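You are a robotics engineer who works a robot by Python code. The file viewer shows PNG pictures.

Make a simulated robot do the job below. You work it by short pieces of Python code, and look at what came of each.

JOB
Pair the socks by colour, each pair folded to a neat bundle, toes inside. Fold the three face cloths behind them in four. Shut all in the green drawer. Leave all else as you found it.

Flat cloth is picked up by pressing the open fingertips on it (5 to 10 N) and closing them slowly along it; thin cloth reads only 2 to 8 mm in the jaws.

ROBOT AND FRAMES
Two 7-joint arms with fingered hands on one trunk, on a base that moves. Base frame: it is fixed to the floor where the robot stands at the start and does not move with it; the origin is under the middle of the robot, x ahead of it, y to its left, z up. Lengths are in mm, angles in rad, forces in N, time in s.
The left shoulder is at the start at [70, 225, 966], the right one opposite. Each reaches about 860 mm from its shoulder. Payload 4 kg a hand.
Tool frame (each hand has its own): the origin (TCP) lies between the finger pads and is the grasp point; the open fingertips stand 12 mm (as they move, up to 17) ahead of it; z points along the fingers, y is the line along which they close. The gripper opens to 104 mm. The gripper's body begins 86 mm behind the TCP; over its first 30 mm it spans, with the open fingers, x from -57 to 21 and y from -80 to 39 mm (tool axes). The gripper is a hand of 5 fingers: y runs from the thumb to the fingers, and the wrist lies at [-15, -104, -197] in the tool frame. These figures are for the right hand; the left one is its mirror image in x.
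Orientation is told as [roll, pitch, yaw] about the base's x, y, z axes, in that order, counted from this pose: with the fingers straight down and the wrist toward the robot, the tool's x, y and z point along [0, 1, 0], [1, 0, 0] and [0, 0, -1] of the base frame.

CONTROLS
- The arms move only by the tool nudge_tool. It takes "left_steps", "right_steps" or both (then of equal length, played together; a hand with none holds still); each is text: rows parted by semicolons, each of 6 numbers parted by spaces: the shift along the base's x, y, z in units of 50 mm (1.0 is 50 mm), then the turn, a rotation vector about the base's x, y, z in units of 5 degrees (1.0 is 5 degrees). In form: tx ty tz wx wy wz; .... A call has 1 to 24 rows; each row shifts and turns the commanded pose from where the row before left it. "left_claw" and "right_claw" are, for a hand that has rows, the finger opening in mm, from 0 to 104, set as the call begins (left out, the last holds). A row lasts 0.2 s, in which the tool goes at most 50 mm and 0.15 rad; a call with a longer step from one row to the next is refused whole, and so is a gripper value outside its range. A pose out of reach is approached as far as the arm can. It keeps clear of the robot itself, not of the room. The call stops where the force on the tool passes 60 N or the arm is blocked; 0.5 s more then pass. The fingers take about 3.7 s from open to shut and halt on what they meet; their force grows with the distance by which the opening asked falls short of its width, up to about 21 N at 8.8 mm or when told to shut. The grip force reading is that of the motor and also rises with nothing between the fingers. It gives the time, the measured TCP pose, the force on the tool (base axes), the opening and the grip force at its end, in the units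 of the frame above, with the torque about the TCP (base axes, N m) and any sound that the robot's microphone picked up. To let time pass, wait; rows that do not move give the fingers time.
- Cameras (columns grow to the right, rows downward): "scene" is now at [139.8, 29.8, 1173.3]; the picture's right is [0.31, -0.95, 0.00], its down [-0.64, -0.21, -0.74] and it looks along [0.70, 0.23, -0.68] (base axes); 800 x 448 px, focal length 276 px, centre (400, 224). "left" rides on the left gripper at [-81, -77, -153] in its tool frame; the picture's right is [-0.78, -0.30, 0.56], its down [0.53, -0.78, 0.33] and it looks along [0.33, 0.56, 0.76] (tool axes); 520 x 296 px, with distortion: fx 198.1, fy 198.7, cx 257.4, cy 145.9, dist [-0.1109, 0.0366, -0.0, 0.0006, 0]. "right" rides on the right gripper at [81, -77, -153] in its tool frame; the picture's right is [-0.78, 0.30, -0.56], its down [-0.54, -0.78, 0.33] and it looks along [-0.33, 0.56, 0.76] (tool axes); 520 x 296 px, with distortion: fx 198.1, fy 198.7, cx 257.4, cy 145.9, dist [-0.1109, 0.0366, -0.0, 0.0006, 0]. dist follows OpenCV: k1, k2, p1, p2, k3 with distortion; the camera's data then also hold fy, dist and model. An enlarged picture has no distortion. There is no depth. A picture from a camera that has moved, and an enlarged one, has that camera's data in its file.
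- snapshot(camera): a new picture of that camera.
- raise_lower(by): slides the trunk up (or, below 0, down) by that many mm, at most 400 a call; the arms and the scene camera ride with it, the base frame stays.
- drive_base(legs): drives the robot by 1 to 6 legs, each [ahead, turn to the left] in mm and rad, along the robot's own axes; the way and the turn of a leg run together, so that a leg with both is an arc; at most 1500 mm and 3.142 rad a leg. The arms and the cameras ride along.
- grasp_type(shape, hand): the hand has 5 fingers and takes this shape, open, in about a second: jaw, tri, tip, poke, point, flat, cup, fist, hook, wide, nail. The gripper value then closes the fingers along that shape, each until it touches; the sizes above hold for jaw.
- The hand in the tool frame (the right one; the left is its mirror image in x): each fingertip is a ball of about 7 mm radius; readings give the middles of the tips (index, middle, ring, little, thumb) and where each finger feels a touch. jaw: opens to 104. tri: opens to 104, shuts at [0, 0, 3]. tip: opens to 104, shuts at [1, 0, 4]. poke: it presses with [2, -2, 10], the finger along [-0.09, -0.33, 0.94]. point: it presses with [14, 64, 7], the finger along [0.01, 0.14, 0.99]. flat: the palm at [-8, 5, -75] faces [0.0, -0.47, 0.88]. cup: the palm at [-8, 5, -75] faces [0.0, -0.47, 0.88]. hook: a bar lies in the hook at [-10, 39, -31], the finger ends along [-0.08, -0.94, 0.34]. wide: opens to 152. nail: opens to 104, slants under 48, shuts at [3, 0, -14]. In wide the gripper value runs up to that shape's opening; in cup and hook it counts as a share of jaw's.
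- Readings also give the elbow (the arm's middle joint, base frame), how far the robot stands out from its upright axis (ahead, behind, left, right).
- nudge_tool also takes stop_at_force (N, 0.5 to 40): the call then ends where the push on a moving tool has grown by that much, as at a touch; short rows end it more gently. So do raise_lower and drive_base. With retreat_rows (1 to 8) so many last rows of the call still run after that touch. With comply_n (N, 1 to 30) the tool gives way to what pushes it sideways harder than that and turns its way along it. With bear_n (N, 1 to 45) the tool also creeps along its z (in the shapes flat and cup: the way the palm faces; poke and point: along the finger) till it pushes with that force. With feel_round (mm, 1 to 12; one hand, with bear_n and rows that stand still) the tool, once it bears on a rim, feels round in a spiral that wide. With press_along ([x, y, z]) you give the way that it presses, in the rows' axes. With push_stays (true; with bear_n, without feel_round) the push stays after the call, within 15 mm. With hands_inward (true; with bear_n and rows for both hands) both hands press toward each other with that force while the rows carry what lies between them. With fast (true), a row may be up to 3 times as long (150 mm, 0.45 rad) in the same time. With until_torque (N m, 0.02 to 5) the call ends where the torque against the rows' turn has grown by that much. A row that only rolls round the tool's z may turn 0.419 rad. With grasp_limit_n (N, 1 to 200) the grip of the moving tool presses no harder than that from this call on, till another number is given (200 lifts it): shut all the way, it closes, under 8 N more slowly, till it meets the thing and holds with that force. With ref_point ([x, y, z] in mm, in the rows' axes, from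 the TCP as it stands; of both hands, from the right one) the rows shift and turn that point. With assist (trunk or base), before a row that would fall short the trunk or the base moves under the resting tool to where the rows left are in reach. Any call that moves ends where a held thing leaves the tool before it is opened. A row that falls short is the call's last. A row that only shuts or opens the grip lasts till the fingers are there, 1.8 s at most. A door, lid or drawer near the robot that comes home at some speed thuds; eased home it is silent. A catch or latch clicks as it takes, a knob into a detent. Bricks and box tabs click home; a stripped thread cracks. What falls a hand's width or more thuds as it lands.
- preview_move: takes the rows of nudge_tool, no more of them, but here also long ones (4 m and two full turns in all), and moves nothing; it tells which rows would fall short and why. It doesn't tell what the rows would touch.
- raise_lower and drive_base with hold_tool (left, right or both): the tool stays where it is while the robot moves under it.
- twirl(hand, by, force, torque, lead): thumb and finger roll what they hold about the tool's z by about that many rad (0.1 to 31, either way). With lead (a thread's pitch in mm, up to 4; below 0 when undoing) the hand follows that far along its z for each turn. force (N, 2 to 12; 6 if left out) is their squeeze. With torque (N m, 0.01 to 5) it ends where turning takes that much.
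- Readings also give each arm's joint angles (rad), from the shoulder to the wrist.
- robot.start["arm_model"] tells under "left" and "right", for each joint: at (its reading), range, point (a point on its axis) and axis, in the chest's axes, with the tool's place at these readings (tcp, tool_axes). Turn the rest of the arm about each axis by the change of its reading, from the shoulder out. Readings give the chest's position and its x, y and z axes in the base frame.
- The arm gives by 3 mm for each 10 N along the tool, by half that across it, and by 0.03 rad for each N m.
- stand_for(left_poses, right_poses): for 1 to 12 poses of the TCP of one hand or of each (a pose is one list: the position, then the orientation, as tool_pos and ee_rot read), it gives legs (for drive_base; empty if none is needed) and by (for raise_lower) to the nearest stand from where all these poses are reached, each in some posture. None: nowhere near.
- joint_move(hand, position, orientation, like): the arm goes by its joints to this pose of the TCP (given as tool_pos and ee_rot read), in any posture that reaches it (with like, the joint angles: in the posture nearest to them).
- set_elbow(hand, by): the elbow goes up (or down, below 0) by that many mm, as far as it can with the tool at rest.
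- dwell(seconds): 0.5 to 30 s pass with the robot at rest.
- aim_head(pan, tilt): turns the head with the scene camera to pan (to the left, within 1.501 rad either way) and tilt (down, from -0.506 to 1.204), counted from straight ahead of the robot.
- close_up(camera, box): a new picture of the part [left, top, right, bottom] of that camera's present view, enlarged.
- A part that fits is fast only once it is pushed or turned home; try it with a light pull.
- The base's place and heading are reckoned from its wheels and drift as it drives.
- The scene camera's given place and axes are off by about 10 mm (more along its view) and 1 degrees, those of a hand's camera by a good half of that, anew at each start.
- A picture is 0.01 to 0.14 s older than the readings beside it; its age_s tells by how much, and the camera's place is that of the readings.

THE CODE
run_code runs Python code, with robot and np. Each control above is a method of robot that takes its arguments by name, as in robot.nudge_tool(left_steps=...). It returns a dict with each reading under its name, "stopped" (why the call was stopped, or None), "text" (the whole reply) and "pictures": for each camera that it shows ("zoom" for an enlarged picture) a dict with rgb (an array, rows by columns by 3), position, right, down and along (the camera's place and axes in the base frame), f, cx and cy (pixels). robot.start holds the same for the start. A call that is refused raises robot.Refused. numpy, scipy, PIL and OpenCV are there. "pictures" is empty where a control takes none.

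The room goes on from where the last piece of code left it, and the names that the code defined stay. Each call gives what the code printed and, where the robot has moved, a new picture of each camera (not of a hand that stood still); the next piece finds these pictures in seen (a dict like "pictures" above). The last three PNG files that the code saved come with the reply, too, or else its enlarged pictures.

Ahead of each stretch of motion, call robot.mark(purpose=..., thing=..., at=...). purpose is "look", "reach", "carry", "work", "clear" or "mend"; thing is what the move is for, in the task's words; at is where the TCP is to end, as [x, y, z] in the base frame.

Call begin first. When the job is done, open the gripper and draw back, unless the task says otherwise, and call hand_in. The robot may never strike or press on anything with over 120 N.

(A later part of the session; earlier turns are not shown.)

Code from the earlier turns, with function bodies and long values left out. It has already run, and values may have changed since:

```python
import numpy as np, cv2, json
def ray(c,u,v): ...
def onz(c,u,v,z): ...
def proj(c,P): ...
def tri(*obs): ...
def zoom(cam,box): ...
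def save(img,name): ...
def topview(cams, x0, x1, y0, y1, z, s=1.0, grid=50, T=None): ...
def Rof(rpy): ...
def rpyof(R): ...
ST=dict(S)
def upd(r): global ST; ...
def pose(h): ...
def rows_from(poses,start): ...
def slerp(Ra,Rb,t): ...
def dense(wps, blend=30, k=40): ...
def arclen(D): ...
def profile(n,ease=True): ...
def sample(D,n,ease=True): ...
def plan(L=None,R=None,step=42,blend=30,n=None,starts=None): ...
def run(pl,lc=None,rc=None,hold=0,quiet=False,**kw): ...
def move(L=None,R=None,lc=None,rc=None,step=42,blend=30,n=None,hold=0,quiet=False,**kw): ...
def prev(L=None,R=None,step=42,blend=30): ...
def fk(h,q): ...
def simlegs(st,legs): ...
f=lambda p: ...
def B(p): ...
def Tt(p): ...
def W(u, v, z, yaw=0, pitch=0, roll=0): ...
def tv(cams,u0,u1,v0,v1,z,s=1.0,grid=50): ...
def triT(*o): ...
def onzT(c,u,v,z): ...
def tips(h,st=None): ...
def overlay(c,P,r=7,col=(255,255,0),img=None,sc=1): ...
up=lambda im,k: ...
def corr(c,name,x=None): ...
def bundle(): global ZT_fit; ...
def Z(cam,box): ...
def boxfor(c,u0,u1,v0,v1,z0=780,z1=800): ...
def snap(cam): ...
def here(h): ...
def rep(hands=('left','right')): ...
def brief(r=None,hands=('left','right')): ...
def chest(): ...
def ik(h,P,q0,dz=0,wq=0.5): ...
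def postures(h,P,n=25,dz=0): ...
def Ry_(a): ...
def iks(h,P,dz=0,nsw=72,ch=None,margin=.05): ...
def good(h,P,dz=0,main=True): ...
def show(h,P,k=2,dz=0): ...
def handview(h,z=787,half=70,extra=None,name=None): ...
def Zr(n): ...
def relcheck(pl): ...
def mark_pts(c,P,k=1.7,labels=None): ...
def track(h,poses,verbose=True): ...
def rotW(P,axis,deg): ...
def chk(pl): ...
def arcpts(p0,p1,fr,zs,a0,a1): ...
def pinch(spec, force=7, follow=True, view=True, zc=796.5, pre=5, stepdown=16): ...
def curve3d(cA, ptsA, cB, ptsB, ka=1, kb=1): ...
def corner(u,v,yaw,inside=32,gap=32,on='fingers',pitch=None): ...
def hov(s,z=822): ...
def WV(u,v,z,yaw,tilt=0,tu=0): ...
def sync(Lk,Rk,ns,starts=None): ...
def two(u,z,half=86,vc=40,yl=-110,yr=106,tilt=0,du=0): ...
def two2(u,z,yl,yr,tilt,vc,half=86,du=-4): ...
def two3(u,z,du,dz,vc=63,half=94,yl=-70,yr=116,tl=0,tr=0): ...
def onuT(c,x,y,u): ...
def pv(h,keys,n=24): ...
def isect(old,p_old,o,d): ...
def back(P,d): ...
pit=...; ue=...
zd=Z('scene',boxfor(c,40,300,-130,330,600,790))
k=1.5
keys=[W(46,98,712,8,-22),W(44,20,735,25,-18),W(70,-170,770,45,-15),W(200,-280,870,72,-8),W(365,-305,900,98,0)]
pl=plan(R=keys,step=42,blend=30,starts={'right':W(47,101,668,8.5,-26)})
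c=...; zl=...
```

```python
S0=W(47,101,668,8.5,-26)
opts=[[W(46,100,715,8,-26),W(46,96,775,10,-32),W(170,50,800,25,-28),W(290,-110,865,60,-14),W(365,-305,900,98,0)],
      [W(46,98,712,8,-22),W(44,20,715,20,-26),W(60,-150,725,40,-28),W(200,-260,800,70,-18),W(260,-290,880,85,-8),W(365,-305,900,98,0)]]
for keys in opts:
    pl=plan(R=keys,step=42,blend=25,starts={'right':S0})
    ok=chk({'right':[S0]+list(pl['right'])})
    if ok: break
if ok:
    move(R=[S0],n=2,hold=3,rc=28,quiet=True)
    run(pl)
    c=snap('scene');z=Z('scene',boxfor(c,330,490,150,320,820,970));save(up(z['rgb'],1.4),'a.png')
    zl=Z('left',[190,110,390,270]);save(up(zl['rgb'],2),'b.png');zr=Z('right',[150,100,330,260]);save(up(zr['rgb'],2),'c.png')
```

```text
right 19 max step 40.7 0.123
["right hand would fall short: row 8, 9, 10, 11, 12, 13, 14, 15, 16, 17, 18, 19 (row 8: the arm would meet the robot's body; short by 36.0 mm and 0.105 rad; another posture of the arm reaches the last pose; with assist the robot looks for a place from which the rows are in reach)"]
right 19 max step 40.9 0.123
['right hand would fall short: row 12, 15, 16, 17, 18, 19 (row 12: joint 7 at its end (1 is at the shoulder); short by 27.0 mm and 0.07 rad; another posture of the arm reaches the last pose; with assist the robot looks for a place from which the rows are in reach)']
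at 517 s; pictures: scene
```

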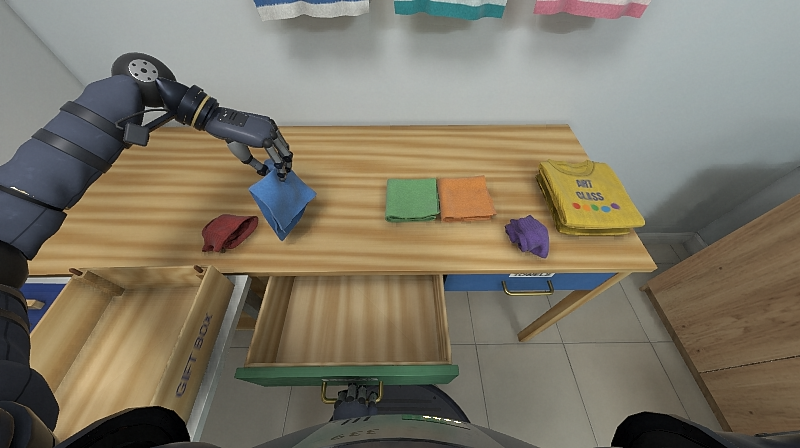

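```python
opts=[[W(46,100,715,8,-27),W(50,96,772,10,-38),W(215,55,775,12,-40),W(285,-170,895,45,-18),W(365,-305,900,98,0)],
      [W(46,100,715,8,-27),W(52,96,775,8,-42),W(240,40,790,8,-45),W(310,-150,880,35,-25),W(365,-305,900,98,0)],
      [W(46,100,715,8,-27),W(52,96,775,8,-42),W(250,0,800,0,-48),W(330,-200,880,20,-30),W(365,-305,900,98,0)]]
for keys in opts:
    pl=plan(R=keys,step=42,blend=20,starts={'right':S0})
    ok=chk({'right':[S0]+list(pl['right'])})
    if ok: break
if ok:
    move(R=[S0],n=2,hold=3,rc=28,quiet=True)
    run(pl)
    c=snap('scene');z=Z('scene',boxfor(c,330,490,150,320,820,970));save(up(z['rgb'],1.4),'a.png')
    zl=Z('left',[190,110,390,270]);save(up(zl['rgb'],2),'b.png');zr=Z('right',[150,100,330,260]);save(up(zr['rgb'],2),'c.png')
```

```text
right 23 max step 41.0 0.124
["right hand would fall short: row 3, 4 (row 3: the arm would meet the robot's body; short by 12.0 mm and 0.017 rad; another posture of the arm reaches the last pose; with assist the robot looks for a place from which the rows are in reach)"]
right 25 max step 40.5 0.123
["right hand would fall short: row 3, 4, 5 (row 3: the arm would meet the robot's body; short by 15.0 mm and 0.035 rad; another posture of the arm reaches the last pose; with assist the robot looks for a place from which the rows are in reach)"]
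right 28 max step 40.5 0.123
["right hand would fall short: row 3, 4 (row 3: the arm would meet the robot's body; short by 15.0 mm and 0.035 rad; another posture of the arm reaches the last pose; with assist the robot looks for a place from which the rows are in reach)"]
at 517 s; pictures: scene
```

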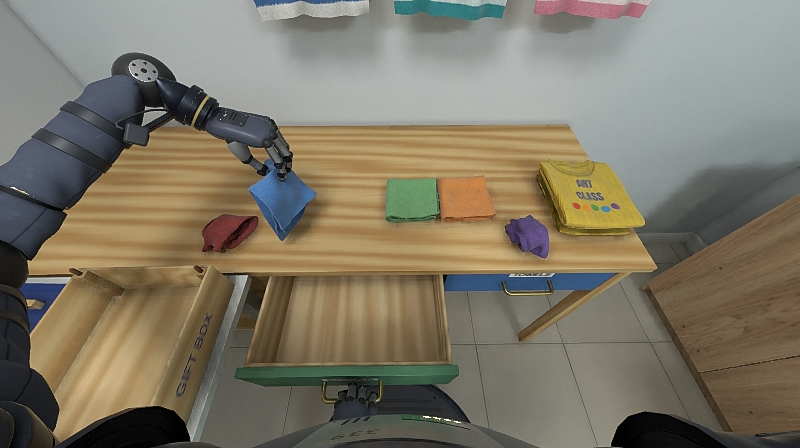

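```python
opts=[[W(46,100,715,8,-26),W(48,94,778,10,-27),W(110,80,780,10,-36),W(215,55,778,12,-40),W(285,-170,895,45,-18),W(365,-305,900,98,0)],
      [W(46,100,715,8,-25),W(48,85,778,16,-27),W(110,70,780,16,-36),W(215,55,778,12,-40),W(285,-170,895,45,-18),W(365,-305,900,98,0)]]
for keys in opts:
    pl=plan(R=keys,step=42,blend=14,starts={'right':S0})
    ok=chk({'right':[S0]+list(pl['right'])})
    if ok: break
print([Tt(p[0]).round().tolist() for p in pl['right'][:8]])
```

```text
right 23 max step 41.3 0.125
['right hand would fall short: row 13 (row 13: joint 4 at its end (1 is at the shoulder); short by 42.0 mm and 0.105 rad; another posture of the arm reaches the last pose; with assist the robot looks for a place from which the rows are in reach)']
right 23 max step 41.3 0.125
['right hand would fall short: row 13 (row 13: joint 4 at its end (1 is at the shoulder); short by 42.0 mm and 0.105 rad; another posture of the arm reaches the last pose; with assist the robot looks for a place from which the rows are in reach)']
[[47.0, 101.0, 691.0], [47.0, 96.0, 732.0], [49.0, 86.0, 771.0], [86.0, 76.0, 779.0], [127.0, 68.0, 780.0], [168.0, 62.0, 779.0], [208.0, 55.0, 779.0], [225.0, 23.0, 795.0]]
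at 517 s; pictures: scene
```

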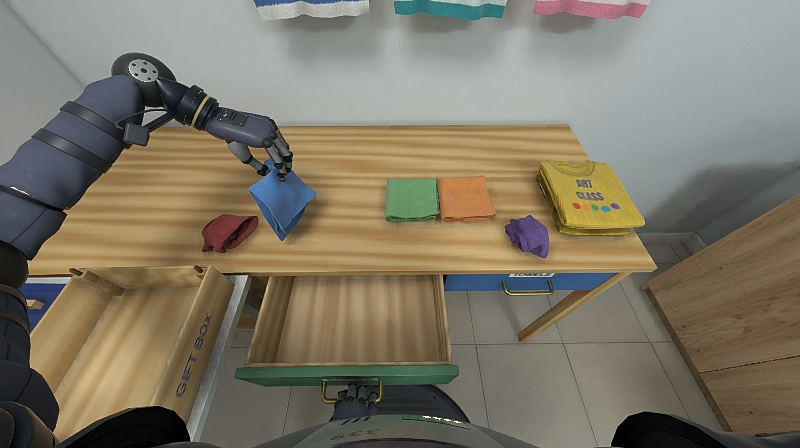

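```python
keys=[W(46,100,715,8,-26),W(48,94,780,10,-27),W(110,80,782,10,-36),W(225,50,790,14,-38),W(345,-140,880,52,-16),W(365,-305,900,98,0)]
pl=plan(R=keys,step=42,blend=14,starts={'right':S0})
if chk({'right':[S0]+list(pl['right'])}):
    move(R=[S0],n=2,hold=3,rc=28,quiet=True)
    run(pl)
    c=snap('scene');z=Z('scene',boxfor(c,330,490,150,320,820,970));save(up(z['rgb'],1.4),'a.png')
    zl=Z('left',[190,110,390,270]);save(up(zl['rgb'],2),'b.png');zr=Z('right',[150,100,330,260]);save(up(zr['rgb'],2),'c.png')
```

```text
right 22 max step 41.5 0.126
reach ok
t 522.9 stopped None {}
right uvz/yaw,pitch,roll [ 366.8 -305.6  901.2   97.7   -0.1   -0.1] F [ 0.6 -0.4  0.3] gap 30.0 grip 0.1 elb [ 105. -514. 1124.] q [1.382, 1.114, -1.477, 1.543, 2.128, -1.339, -1.393]
at 523 s; pictures: scene, right, a.png, b.png, c.png
```

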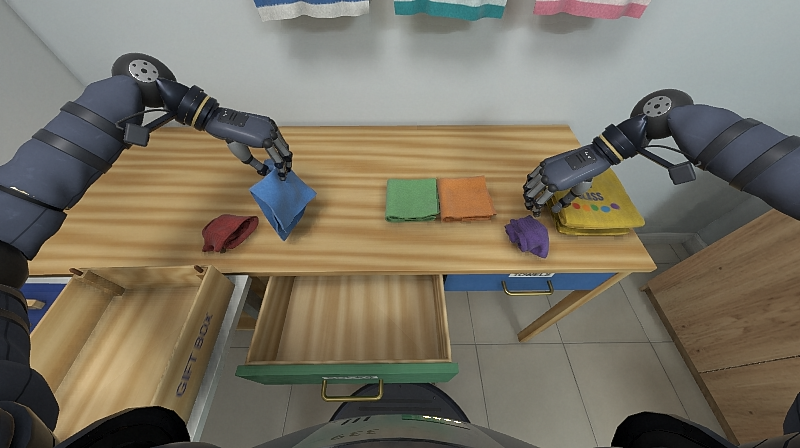

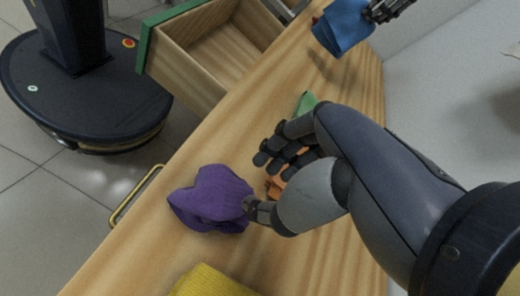

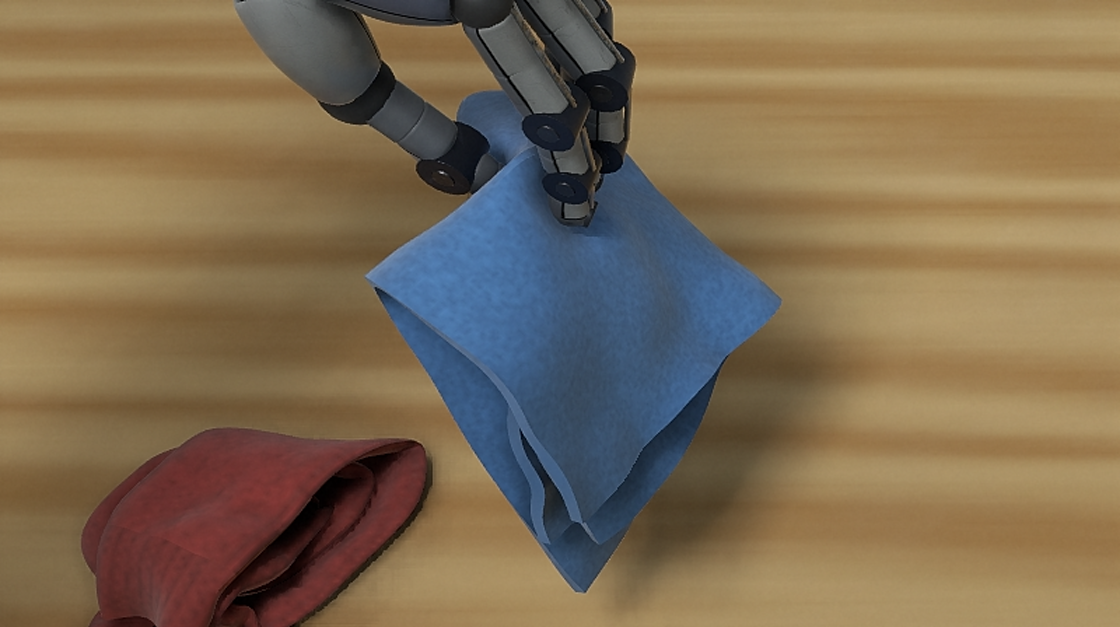

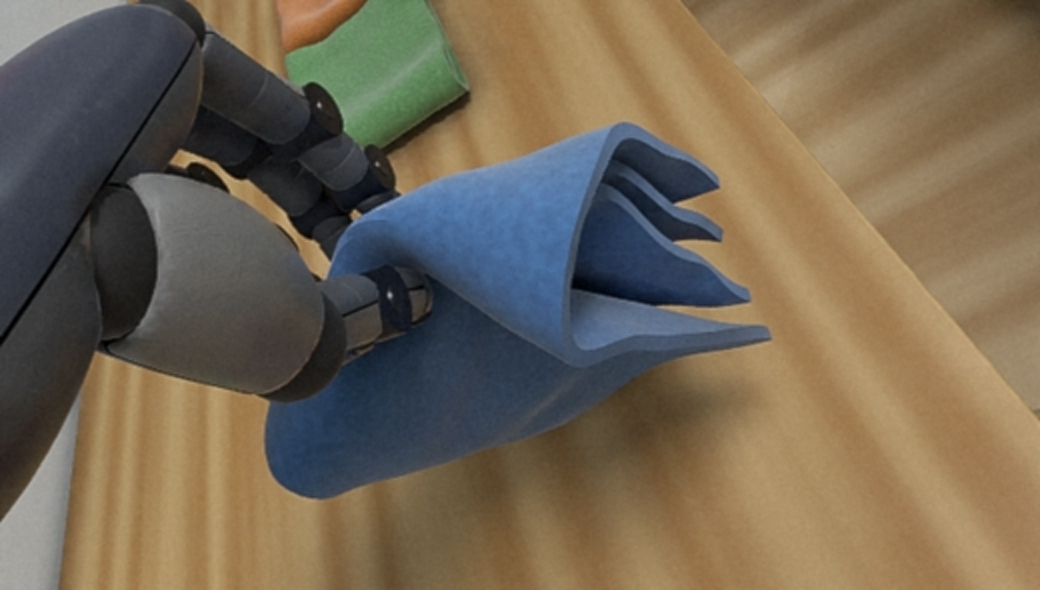

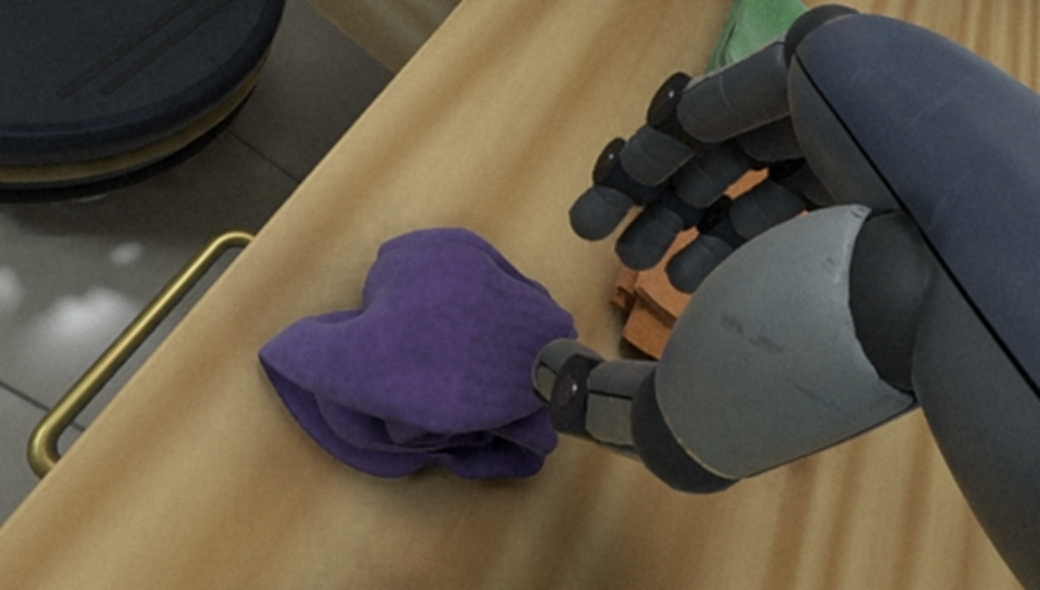

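```python
tcp=here('left')[:3]
for n,a,b in [('near bottom',(582,592),(770,335)),('near top',(580,522),(718,185)),('spine near',(370,280),(575,365)),('spine far',(480,95),(295,495)),('bulge',(522,420),(625,124))]:
    p,e=triT((z,a[0]/1.4,a[1]/1.4),(zl,b[0]/2,b[1]/2));print(n,(p-tcp).round(),e)
zr=Z('right',[295,0,395,65]);save(up(zr['rgb'],2),'a.png')
zr2=Z('right',[130,0,290,110]);save(up(zr2['rgb'],2),'b.png')
c=snap('scene');zd=Z('scene',boxfor(c,40,300,-130,330,600,790));save(up(zd['rgb'],1.5),'c.png')
```

```text
near bottom [ -68.   17. -138.] [1.2, 1.2]
near top [-83.  -9. -71.] [1.4, 1.4]
spine near [-37.  47.  -5.] [0.1, 0.1]
spine far [ 57.  41. -13.] [2.0, 2.0]
bulge [-75.  -8. -20.] [5.2, 5.2]
at 523 s; pictures: a.png, b.png, c.png
```

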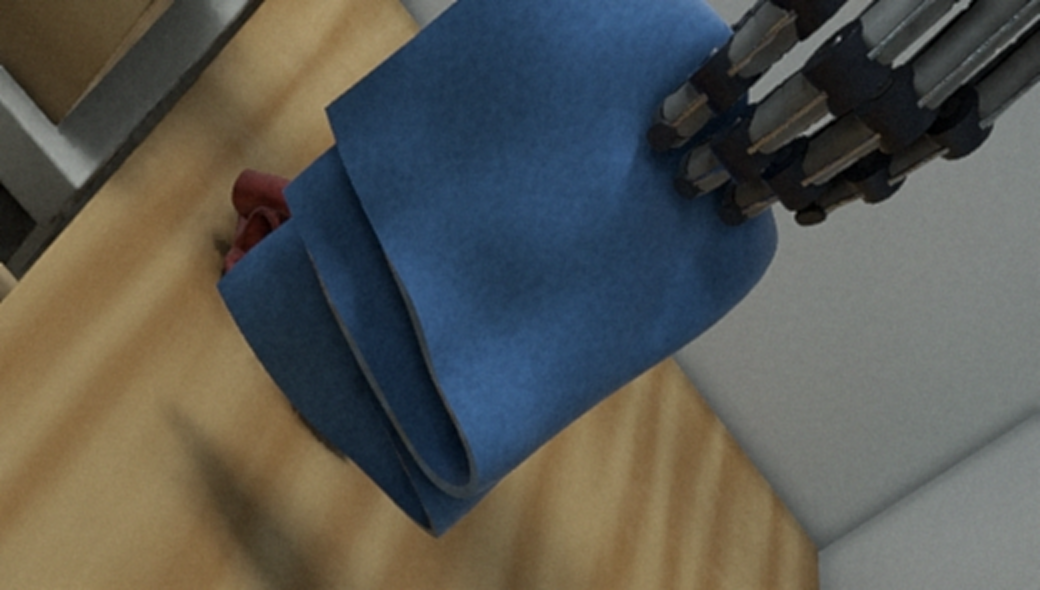

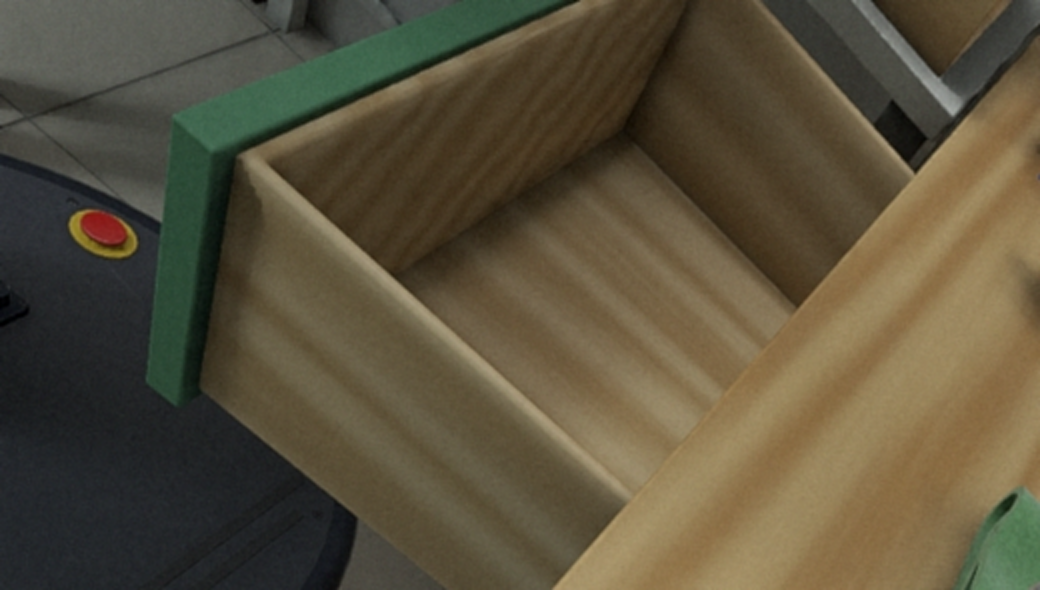

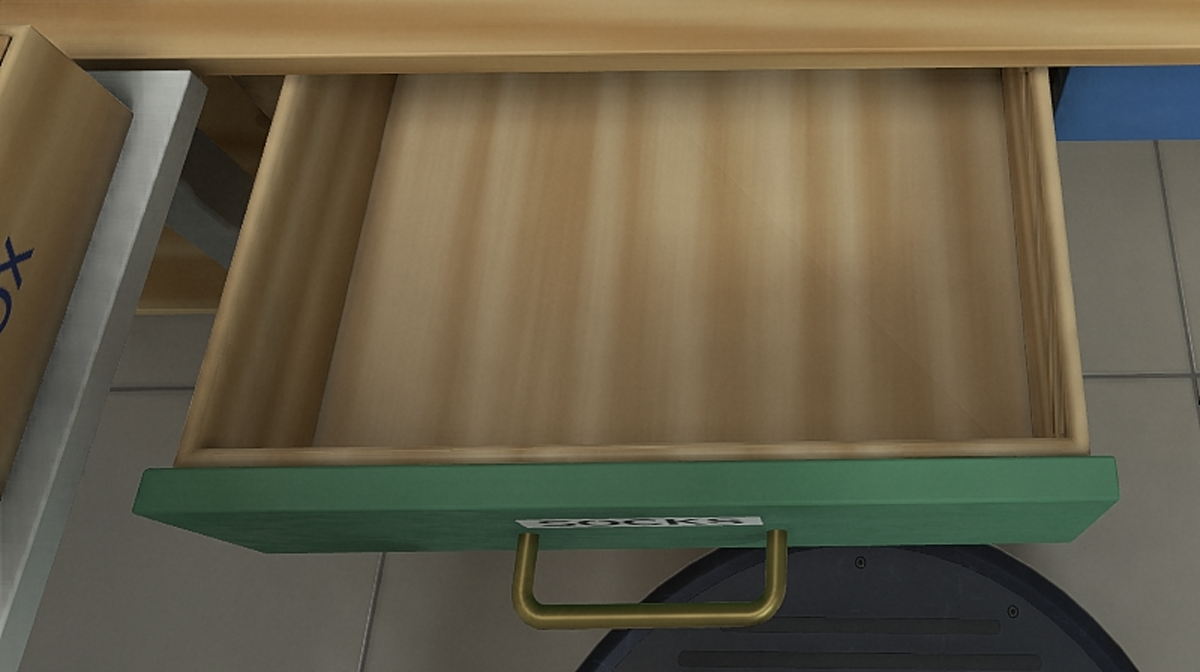

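```python
print('floor edge');P=curve3d(zr2,[(680,190),(740,248),(790,297)],zd,[(312,455),(355,265),(397,76)],2,1.5)
print('inner corner top',triT((zr2,270/2,163/2),(zd,1068/1.5,437/1.5)),'panel corner',triT((zr2,175/2,117/2),(zd,1118/1.5,500/1.5)))
print('floor front',onuT(zr2,420/2,260/2,116),onuT(zr2,622/2,132/2,116))
for n,a,b in [('near bottom',(582,592),(219,286)),('near top',(580,522),(328,106)),('far top',(780,300),(460,495))]:
    p,e=triT((z,a[0]/1.4,a[1]/1.4),(zr,b[0]/2,b[1]/2));print(n,(p-tcp).round(),e)
o,d=ray(zr,437/2,535/2);print('far bottom',[(Tt(o+d*t)-tcp).round().tolist() for t in (620,660,700)])
def wrist(h,P): return P[0]+P[1]@np.array([15 if h=='left' else -15,-104,-197.])
def boxclear(el,wr):
    # clearance of forearm/elbow (T frame) from box, pegs and side table
    best=1e9
    for t in np.linspace(0,1,21):
        p=el+(wr-el)*t;rad=52 if t<.15 else 43
        for lo,hi in (([-160,358,781],[256,620,876]),([230,360,870],[248,378,901]),([-400,337,750],[278,900,782])):
            best=min(best,np.linalg.norm(np.maximum(np.maximum(np.array(lo)-p,p-np.array(hi)),0))-rad)
    return round(best)
def lclear(): return boxclear(Tt(np.array(ST['left_elbow'],float)),Tt(wrist('left',pose('left'))))
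c0,Rc=chest()
for P in (W(205,-30,760,-90,-10),W(205,60,640,-90,-10),W(205,100,632,-90,-10),W(205,100,632,-90,0)):
    print(Tt(P[0]).round(),'wrist',Tt(wrist('left',P)).round())
    for q,el,mg,Wp in good('left',P,0)[::2]:
        e=Tt(c0+Rc@el);print('   ',q.round(2),e.round(),round(mg,2),boxclear(e,Tt(wrist('left',P))))
```

```text
floor edge
[163.2 297.3 616.4] [0.3, 0.3] at 0.37
[220.4 297.  618.8] [0.2, 0.2] at 0.92
[270.5 296.7 620.9] [0.2, 0.2] at 1.37
inner corner top (array([111.2, -94.1, 747.3]), [0.6, 0.6]) panel corner (array([  86.1, -112.4,  750.4]), [0.0, 0.0])
floor front [116.   42.2 631.5] [116.  269.8 632.2]
near bottom [ -69.   18. -140.] [1.2, 1.2]
near top [-86.  -8. -72.] [1.6, 1.6]
far top [ 35. -48. -99.] [3.7, 3.7]
far bottom [[34.0, -64.0, -109.0], [44.0, -27.0, -122.0], [53.0, 10.0, -135.0]]
[205. -30. 760.] wrist [220. 107. 936.]
    [ 0.55  0.61 -1.18  2.06  1.04 -0.91 -0.41] [110. 397. 917.] 1.0 -11
    [ 0.91  0.66 -1.59  2.06  1.04 -0.64 -0.19] [170. 410. 985.] 0.98 44
    [ 1.26  0.6  -1.99  2.06  0.89 -0.38  0.17] [ 222.  393. 1058.] 0.57 89
    [ 1.54  0.44 -2.33  2.06  0.15 -0.21  1.11] [ 260.  348. 1129.] 0.24 143
[205.  60. 640.] wrist [220. 197. 816.]
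    [ 0.32  0.74 -1.1   1.8   1.32 -0.7  -1.  ] [ 44. 434. 913.] 1.0 -35
    [ 0.68  0.81 -1.58  1.8   1.45 -0.43 -0.9 ] [109. 447. 963.] 0.99 -13
    [ 1.03  0.74 -2.06  1.8   1.62 -0.15 -0.86] [ 172.  431. 1014.] 0.51 13
    [ 1.29  0.57 -2.45  1.8  -1.64 -0.14  2.6 ] [ 225.  389. 1060.] 0.12 33
[205. 100. 632.] wrist [220. 237. 808.]
    [ 0.12  0.74 -0.82  1.77  1.37 -0.84 -1.19] [  1. 436. 902.] 1.0 -43
    [ 0.45  0.87 -1.29  1.77  1.55 -0.57 -1.14] [ 61. 463. 950.] 1.0 -34
    [ 0.86  0.87 -1.84  1.77  1.84 -0.29 -1.22] [ 126.  463. 1000.] 0.73 -16
[205. 100. 632.] wrist [220. 204. 829.]
    [ 0.16  0.7  -0.87  1.84  1.08 -0.96 -0.92] [ 12. 425. 896.] 1.0 -43
    [ 0.49  0.83 -1.32  1.84  1.17 -0.7  -0.75] [ 74. 453. 946.] 1.0 -20
    [ 0.89  0.82 -1.83  1.84  1.2  -0.43 -0.55] [139. 452. 999.] 0.73 6
    [ 1.22  0.7  -2.29  1.84  0.98 -0.17 -0.11] [ 199.  422. 1050.] 0.28 21
at 523 s; pictures: none, as the robot has not moved
```

```python
robot.mark(purpose='carry',thing='folded blue face cloth',at=list(B([208,55,640])))
r=upd(robot.raise_lower(by=110));brief(r)
pl=plan(L=[W(290,60,985,-80,-8),W(208,-42,930,-75,-8),W(208,-42,785,-75,-8)],step=36,blend=45)
if chk(pl):
    run(pl,hold=1);print('clear',lclear(),Tt(np.array(ST['left_elbow'],float)).round())
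    c=snap('scene');z=Z('scene',boxfor(c,100,300,-110,140,620,790));save(up(z['rgb'],1.4),'a.png')
    zl=Z('left',[190,90,420,280]);save(up(zl['rgb'],2),'b.png')
```

```text
t 524.9 stopped None {}
left uvz/yaw,pitch,roll [ 411.   241.1 1069.3  -90.    -9.8    0.1] F [-1.3 -0.5 -1.5] gap 1.3 grip 21.1 elb [ 141.  484. 1178.] q [1.077, 0.958, -0.885, 1.497, 2.002, -1.443, -1.108]
right uvz/yaw,pitch,roll [ 366.7 -305.3 1010.1   97.6    0.     0.1] F [ 0.6 -0.8  0.6] gap 30.0 grip 0.0 elb [ 105. -514. 1237.] q [1.401, 1.114, -1.508, 1.545, 2.136, -1.328, -1.395]
left 16 max step 34.6 0.026
reach ok
t 528.9 stopped None {}
left uvz/yaw,pitch,roll [206.8 -42.1 785.4 -75.   -7.9  -0.2] F [-0.6 -1.9 -2.3] gap 1.1 grip 20.5 elb [ 100.  383. 1011.] q [0.506, 0.562, -1.37, 1.913, 0.606, -0.696, 0.007]
clear 79 [ 100.  383. 1011.]
at 530 s; pictures: scene, right, left, a.png, b.png
```

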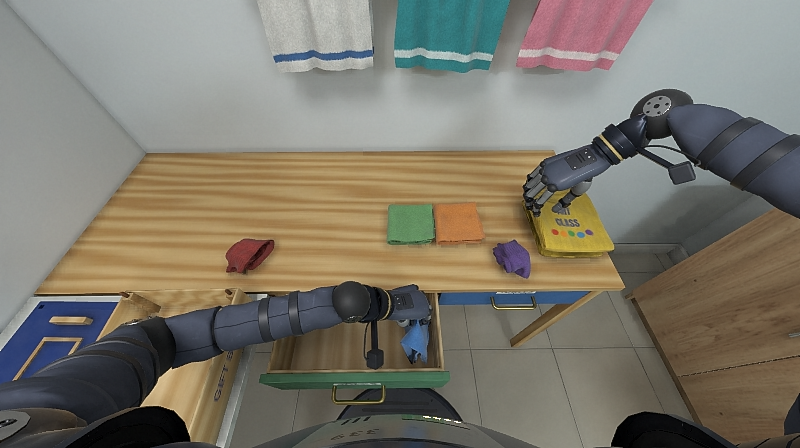

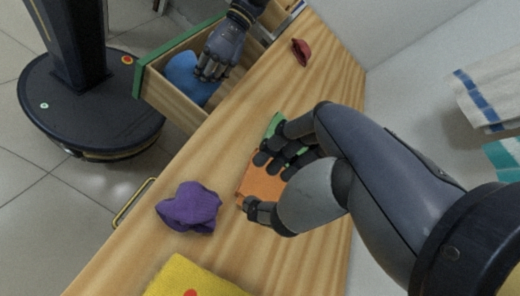

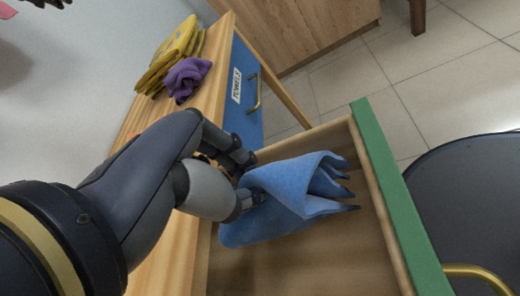

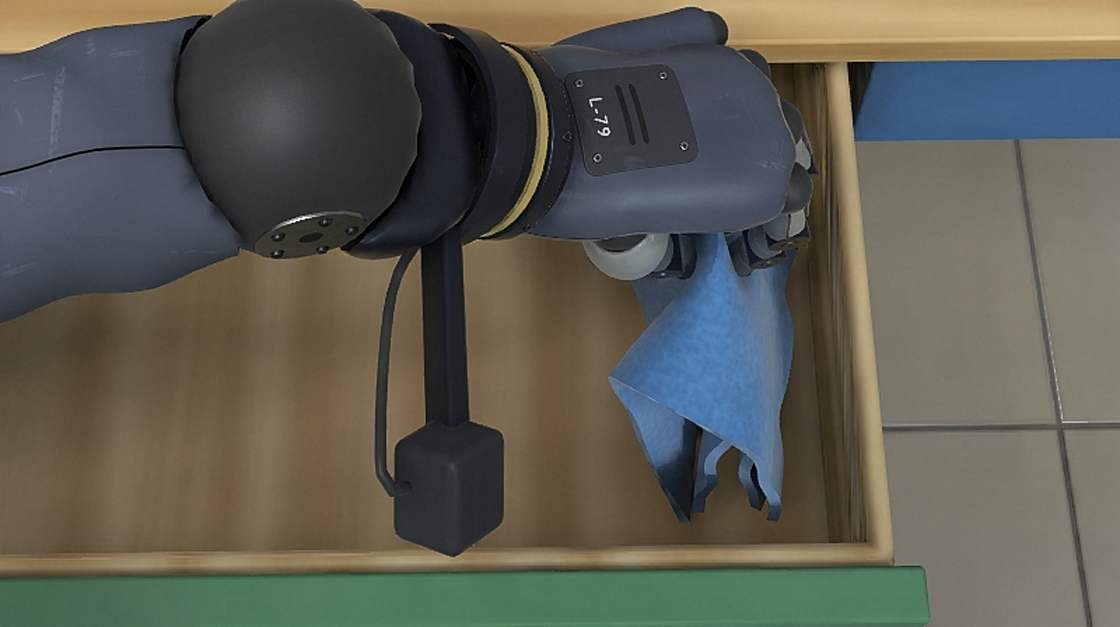

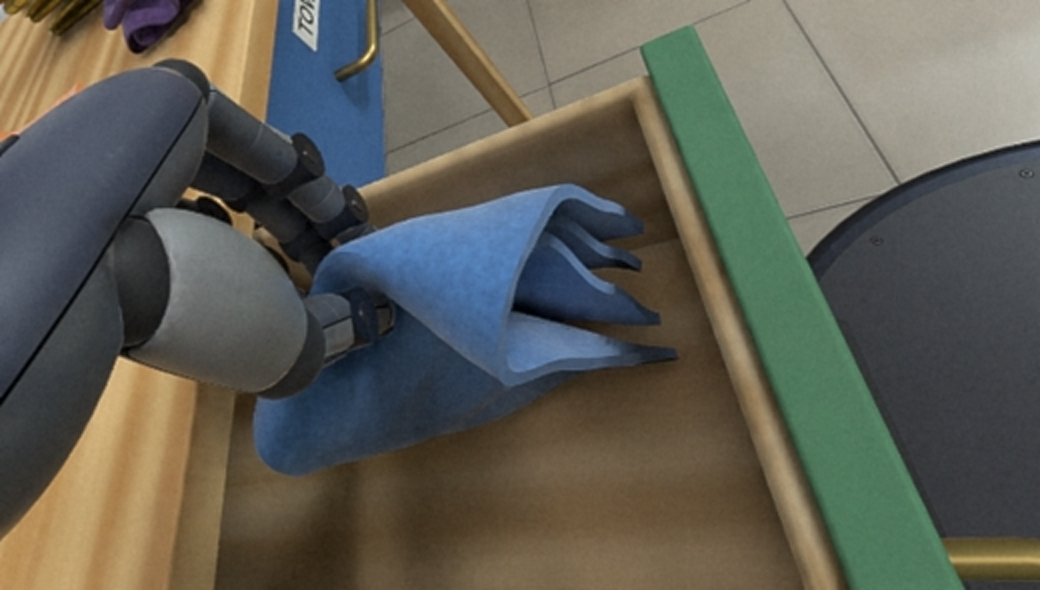

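```python
r=upd(robot.set_elbow(hand='left',by=85));print(Tt(np.array(ST['left_elbow'],float)).round(),ST['left_joint angles'],lclear())
pl=plan(L=[W(207,-38,755,-75,-8),W(207,-12,742,-75,-8),W(207,14,700,-75,-8)],step=14,blend=10)
if chk(pl):
    run(pl);print('clear',lclear(),Tt(np.array(ST['left_elbow'],float)).round())
    c=snap('scene');z=Z('scene',boxfor(c,100,300,-110,140,620,720));save(up(z['rgb'],1.4),'a.png')
    zl=Z('left',[190,90,420,280]);save(up(zl['rgb'],2),'b.png')
```

```text
[ 196.  372. 1093.] [0.979, 0.529, -1.937, 1.913, 0.3, -0.494, 0.705] 131
left 9 max step 13.9 0.002
reach ok
t 533.7 stopped None {}
left uvz/yaw,pitch,roll [207.5  14.1 700.4 -75.2  -8.1   0.2] F [ 0.7 -0.1 -0.3] gap 1.1 grip 20.9 elb [ 154.  395. 1062.] q [0.805, 0.606, -1.916, 1.689, 0.169, -0.251, 0.646]
clear 84 [ 154.  395. 1062.]
at 534 s; pictures: scene, left, a.png, b.png
```

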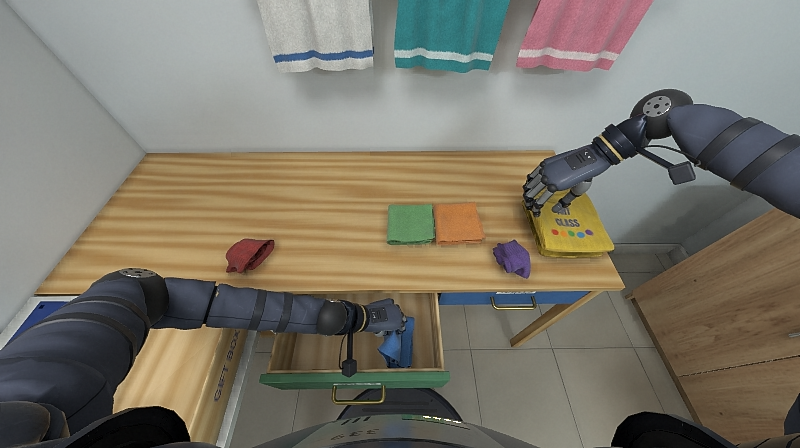

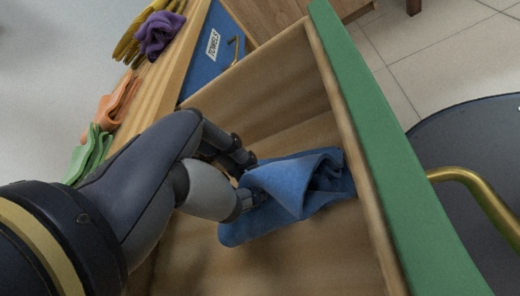

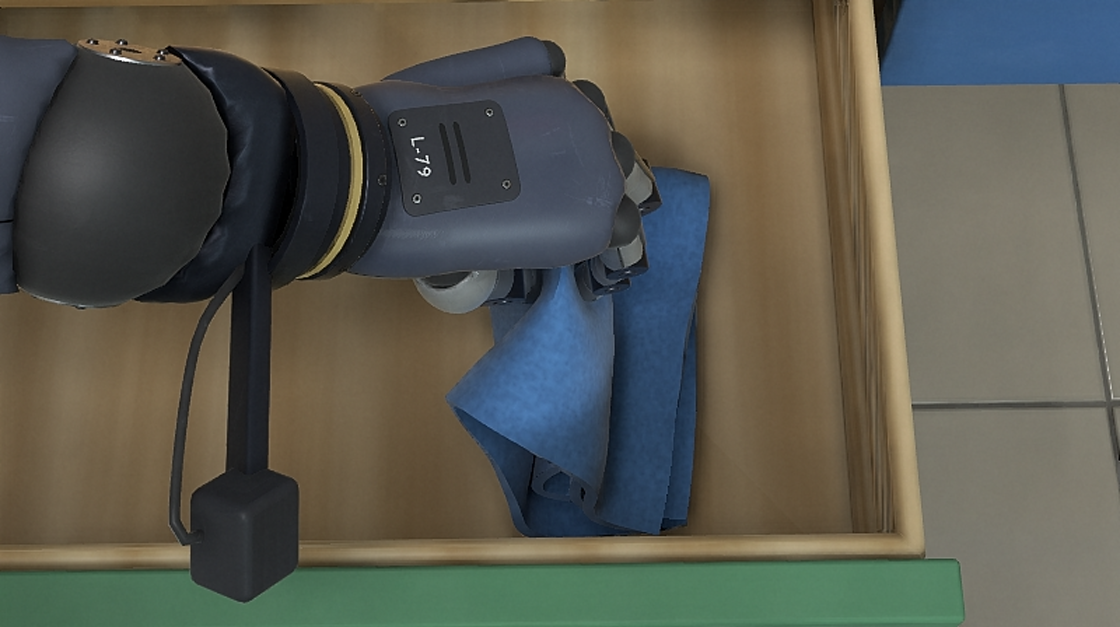

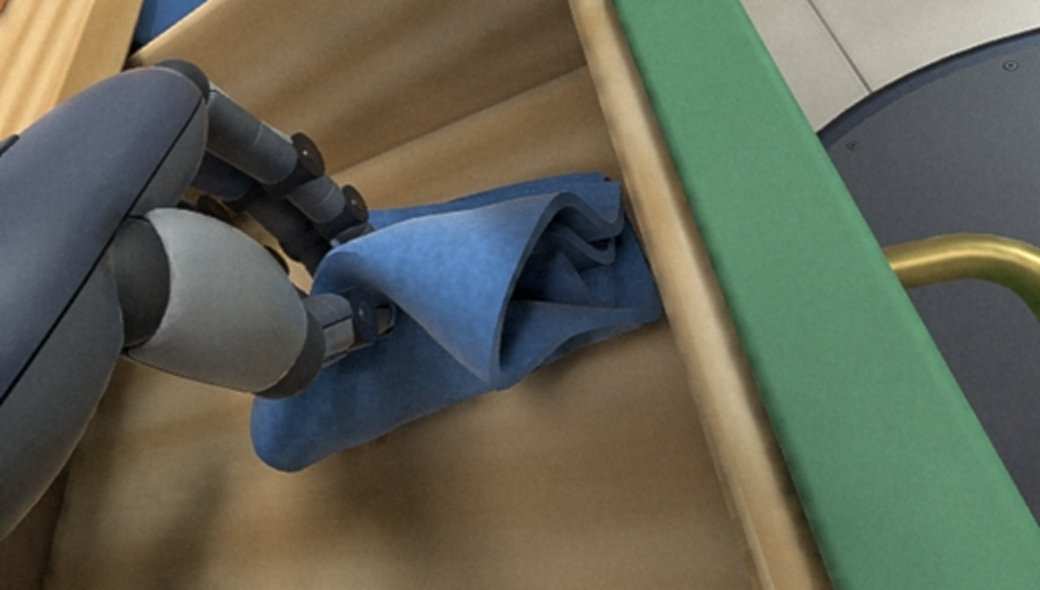

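```python
zs=Z('scene',[375,338,420,372]);save(up(zs['rgb'].astype(float)*1.5,1.3).clip(0,255),'a.png')
zl2=Z('left',[290,135,370,215]);save(up(zl2['rgb'].astype(float)*1.7,2).clip(0,255),'b.png')
for p in [(708,180),(690,380),(660,532),(688,525),(530,533)]: print(onzT(z,p[0]/1.4,p[1]/1.4,630))
```

```text
[260.1 -44.2 630. ]
[182.3 -34.2 630. ]
[128.9 -21.2 630. ]
[131.2 -31.8 630. ]
[128.8  27.9 630. ]
at 534 s; pictures: a.png, b.png
```

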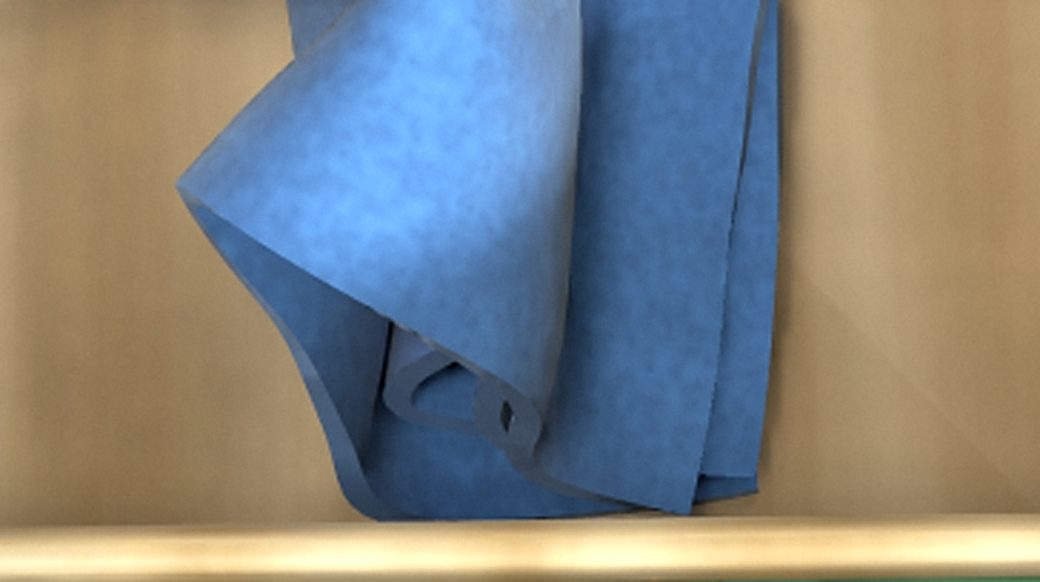

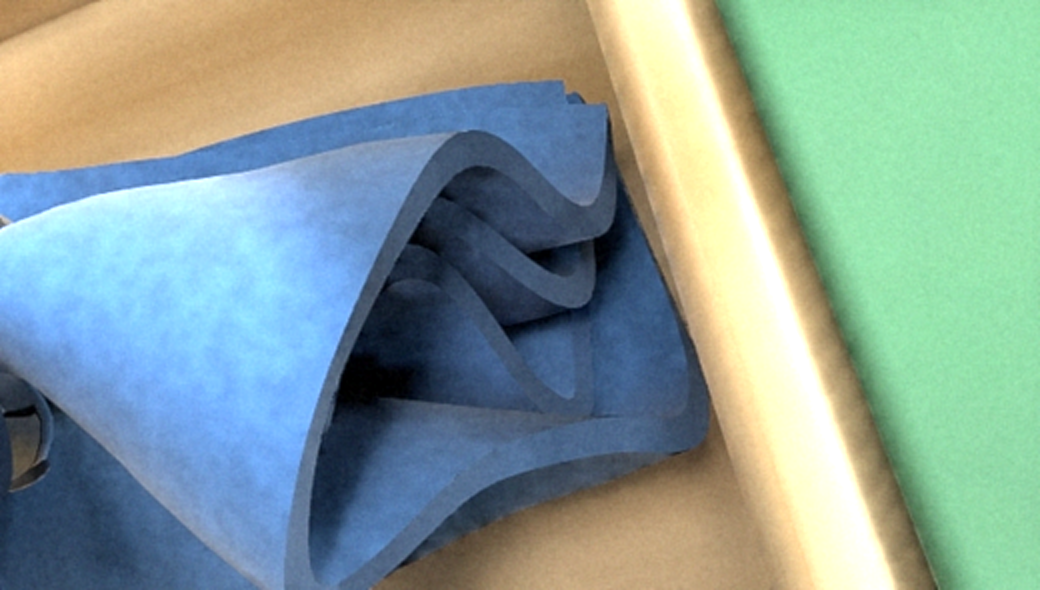

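```python
Pf=rotW(W(208,55,644,-76,-9),[0,1,0],4)
pl=plan(L=[W(208,42,668,-75,-8),Pf],step=13,blend=10)
if chk(pl):
    run(pl,stop_at_force=8);print('clear',lclear(),Tt(np.array(ST['left_elbow'],float)).round())
    c=snap('scene');z=Z('scene',boxfor(c,100,300,-110,140,620,720));save(up(z['rgb'],1.4),'a.png')
    zl=Z('left',[190,90,420,280]);save(up(zl['rgb']*1.4,2).clip(0,255),'b.png');print(Tt(snap('left')['position']))
```

```text
left 7 max step 12.2 0.026
reach ok
t 537.2 stopped stopped in row 7 (left hand): the force on the tool changed by as much as was asked; the commanded pose now lies on the row's line, as far along as the tool got {}
left uvz/yaw,pitch,roll [208.4  51.9 649.9 -75.   -8.1  -3.4] F [-0.2 -1.   3.7] gap 1.1 grip 20.9 elb [ 149.  393. 1055.] q [0.775, 0.597, -1.969, 1.477, 0.188, -0.019, 0.651]
clear 53 [ 149.  393. 1055.]
[111.39131354 129.88981287 797.55340956]
at 537 s; pictures: scene, left, a.png, b.png
```

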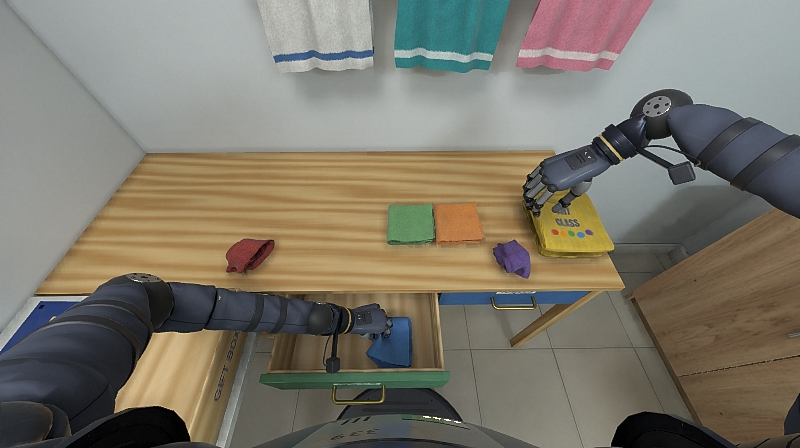

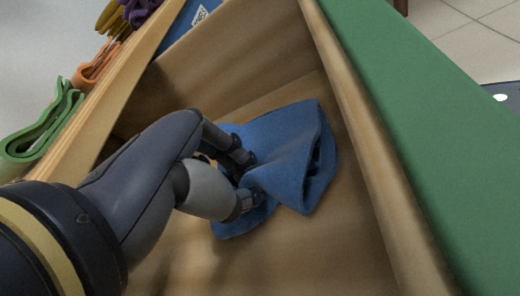

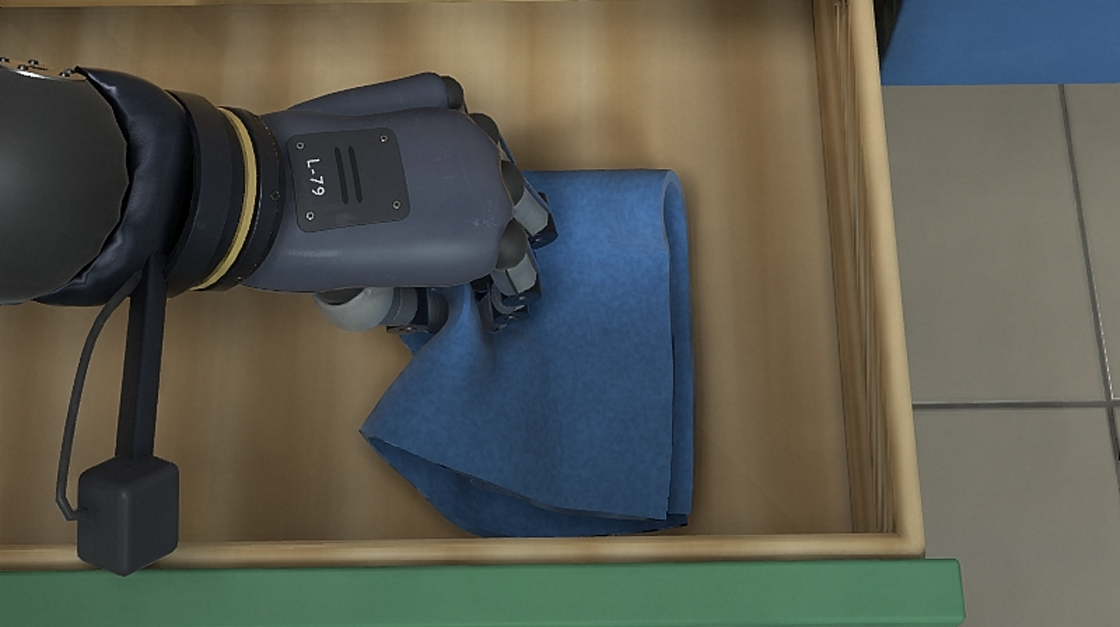

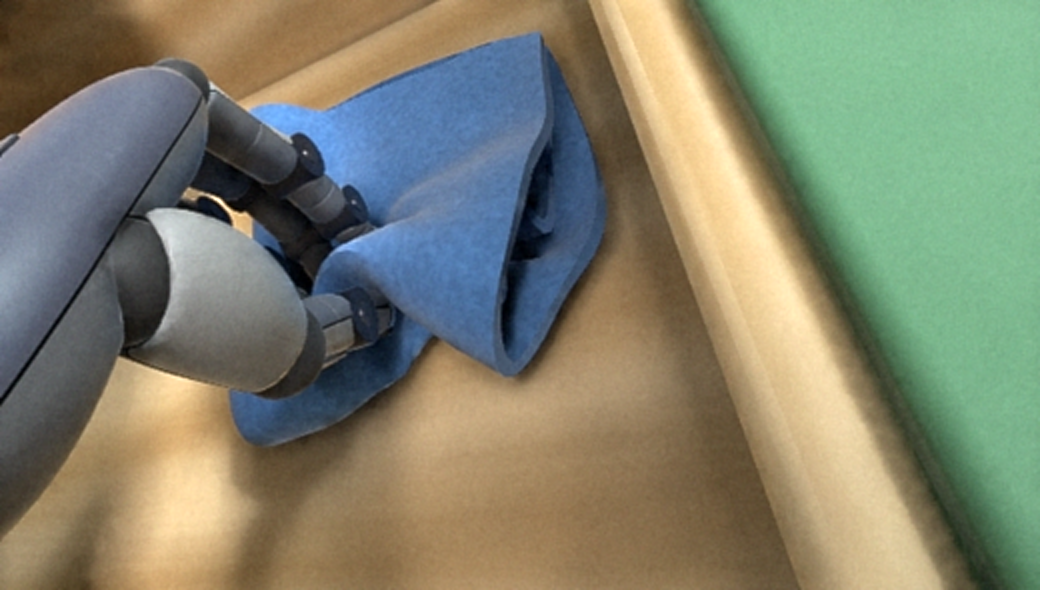

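```python
robot.mark(purpose='clear',thing='folded blue face cloth',at=list(B([470,30,870])))
P1=rotW(W(204,71,655,-76,-9),[0,1,0],4)
move(L=[P1],n=7,lc=44,quiet=True)
pl=plan(L=[W(205,70,720,-78,-8),W(210,60,845,-82,-8),W(330,45,885,-86,-10),WV(465,30,875,-88,-8)],step=42,blend=35)
if chk(pl):
    run(pl,lc=50);print('clear',lclear())
    c=snap('scene');z=Z('scene',boxfor(c,100,300,-110,160,620,720));save(up(z['rgb'],1.4),'a.png')
    zr=Z('right',[150,30,260,120]);save(up(zr['rgb']*1.3,2).clip(0,255),'b.png')
```

```text
left 12 max step 41.5 0.067
reach ok
t 542.2 stopped None {}
left uvz/yaw,pitch,roll [465.2  30.3 875.  -88.1  -0.3   7.8] F [ 0.1 -1.6 -1.4] gap 49.0 grip 0.0 elb [ 279.  273. 1292.] q [1.714, 0.192, -2.562, 1.271, 0.155, 0.396, 1.311]
clear 292
at 542 s; pictures: scene, left, a.png, b.png
```

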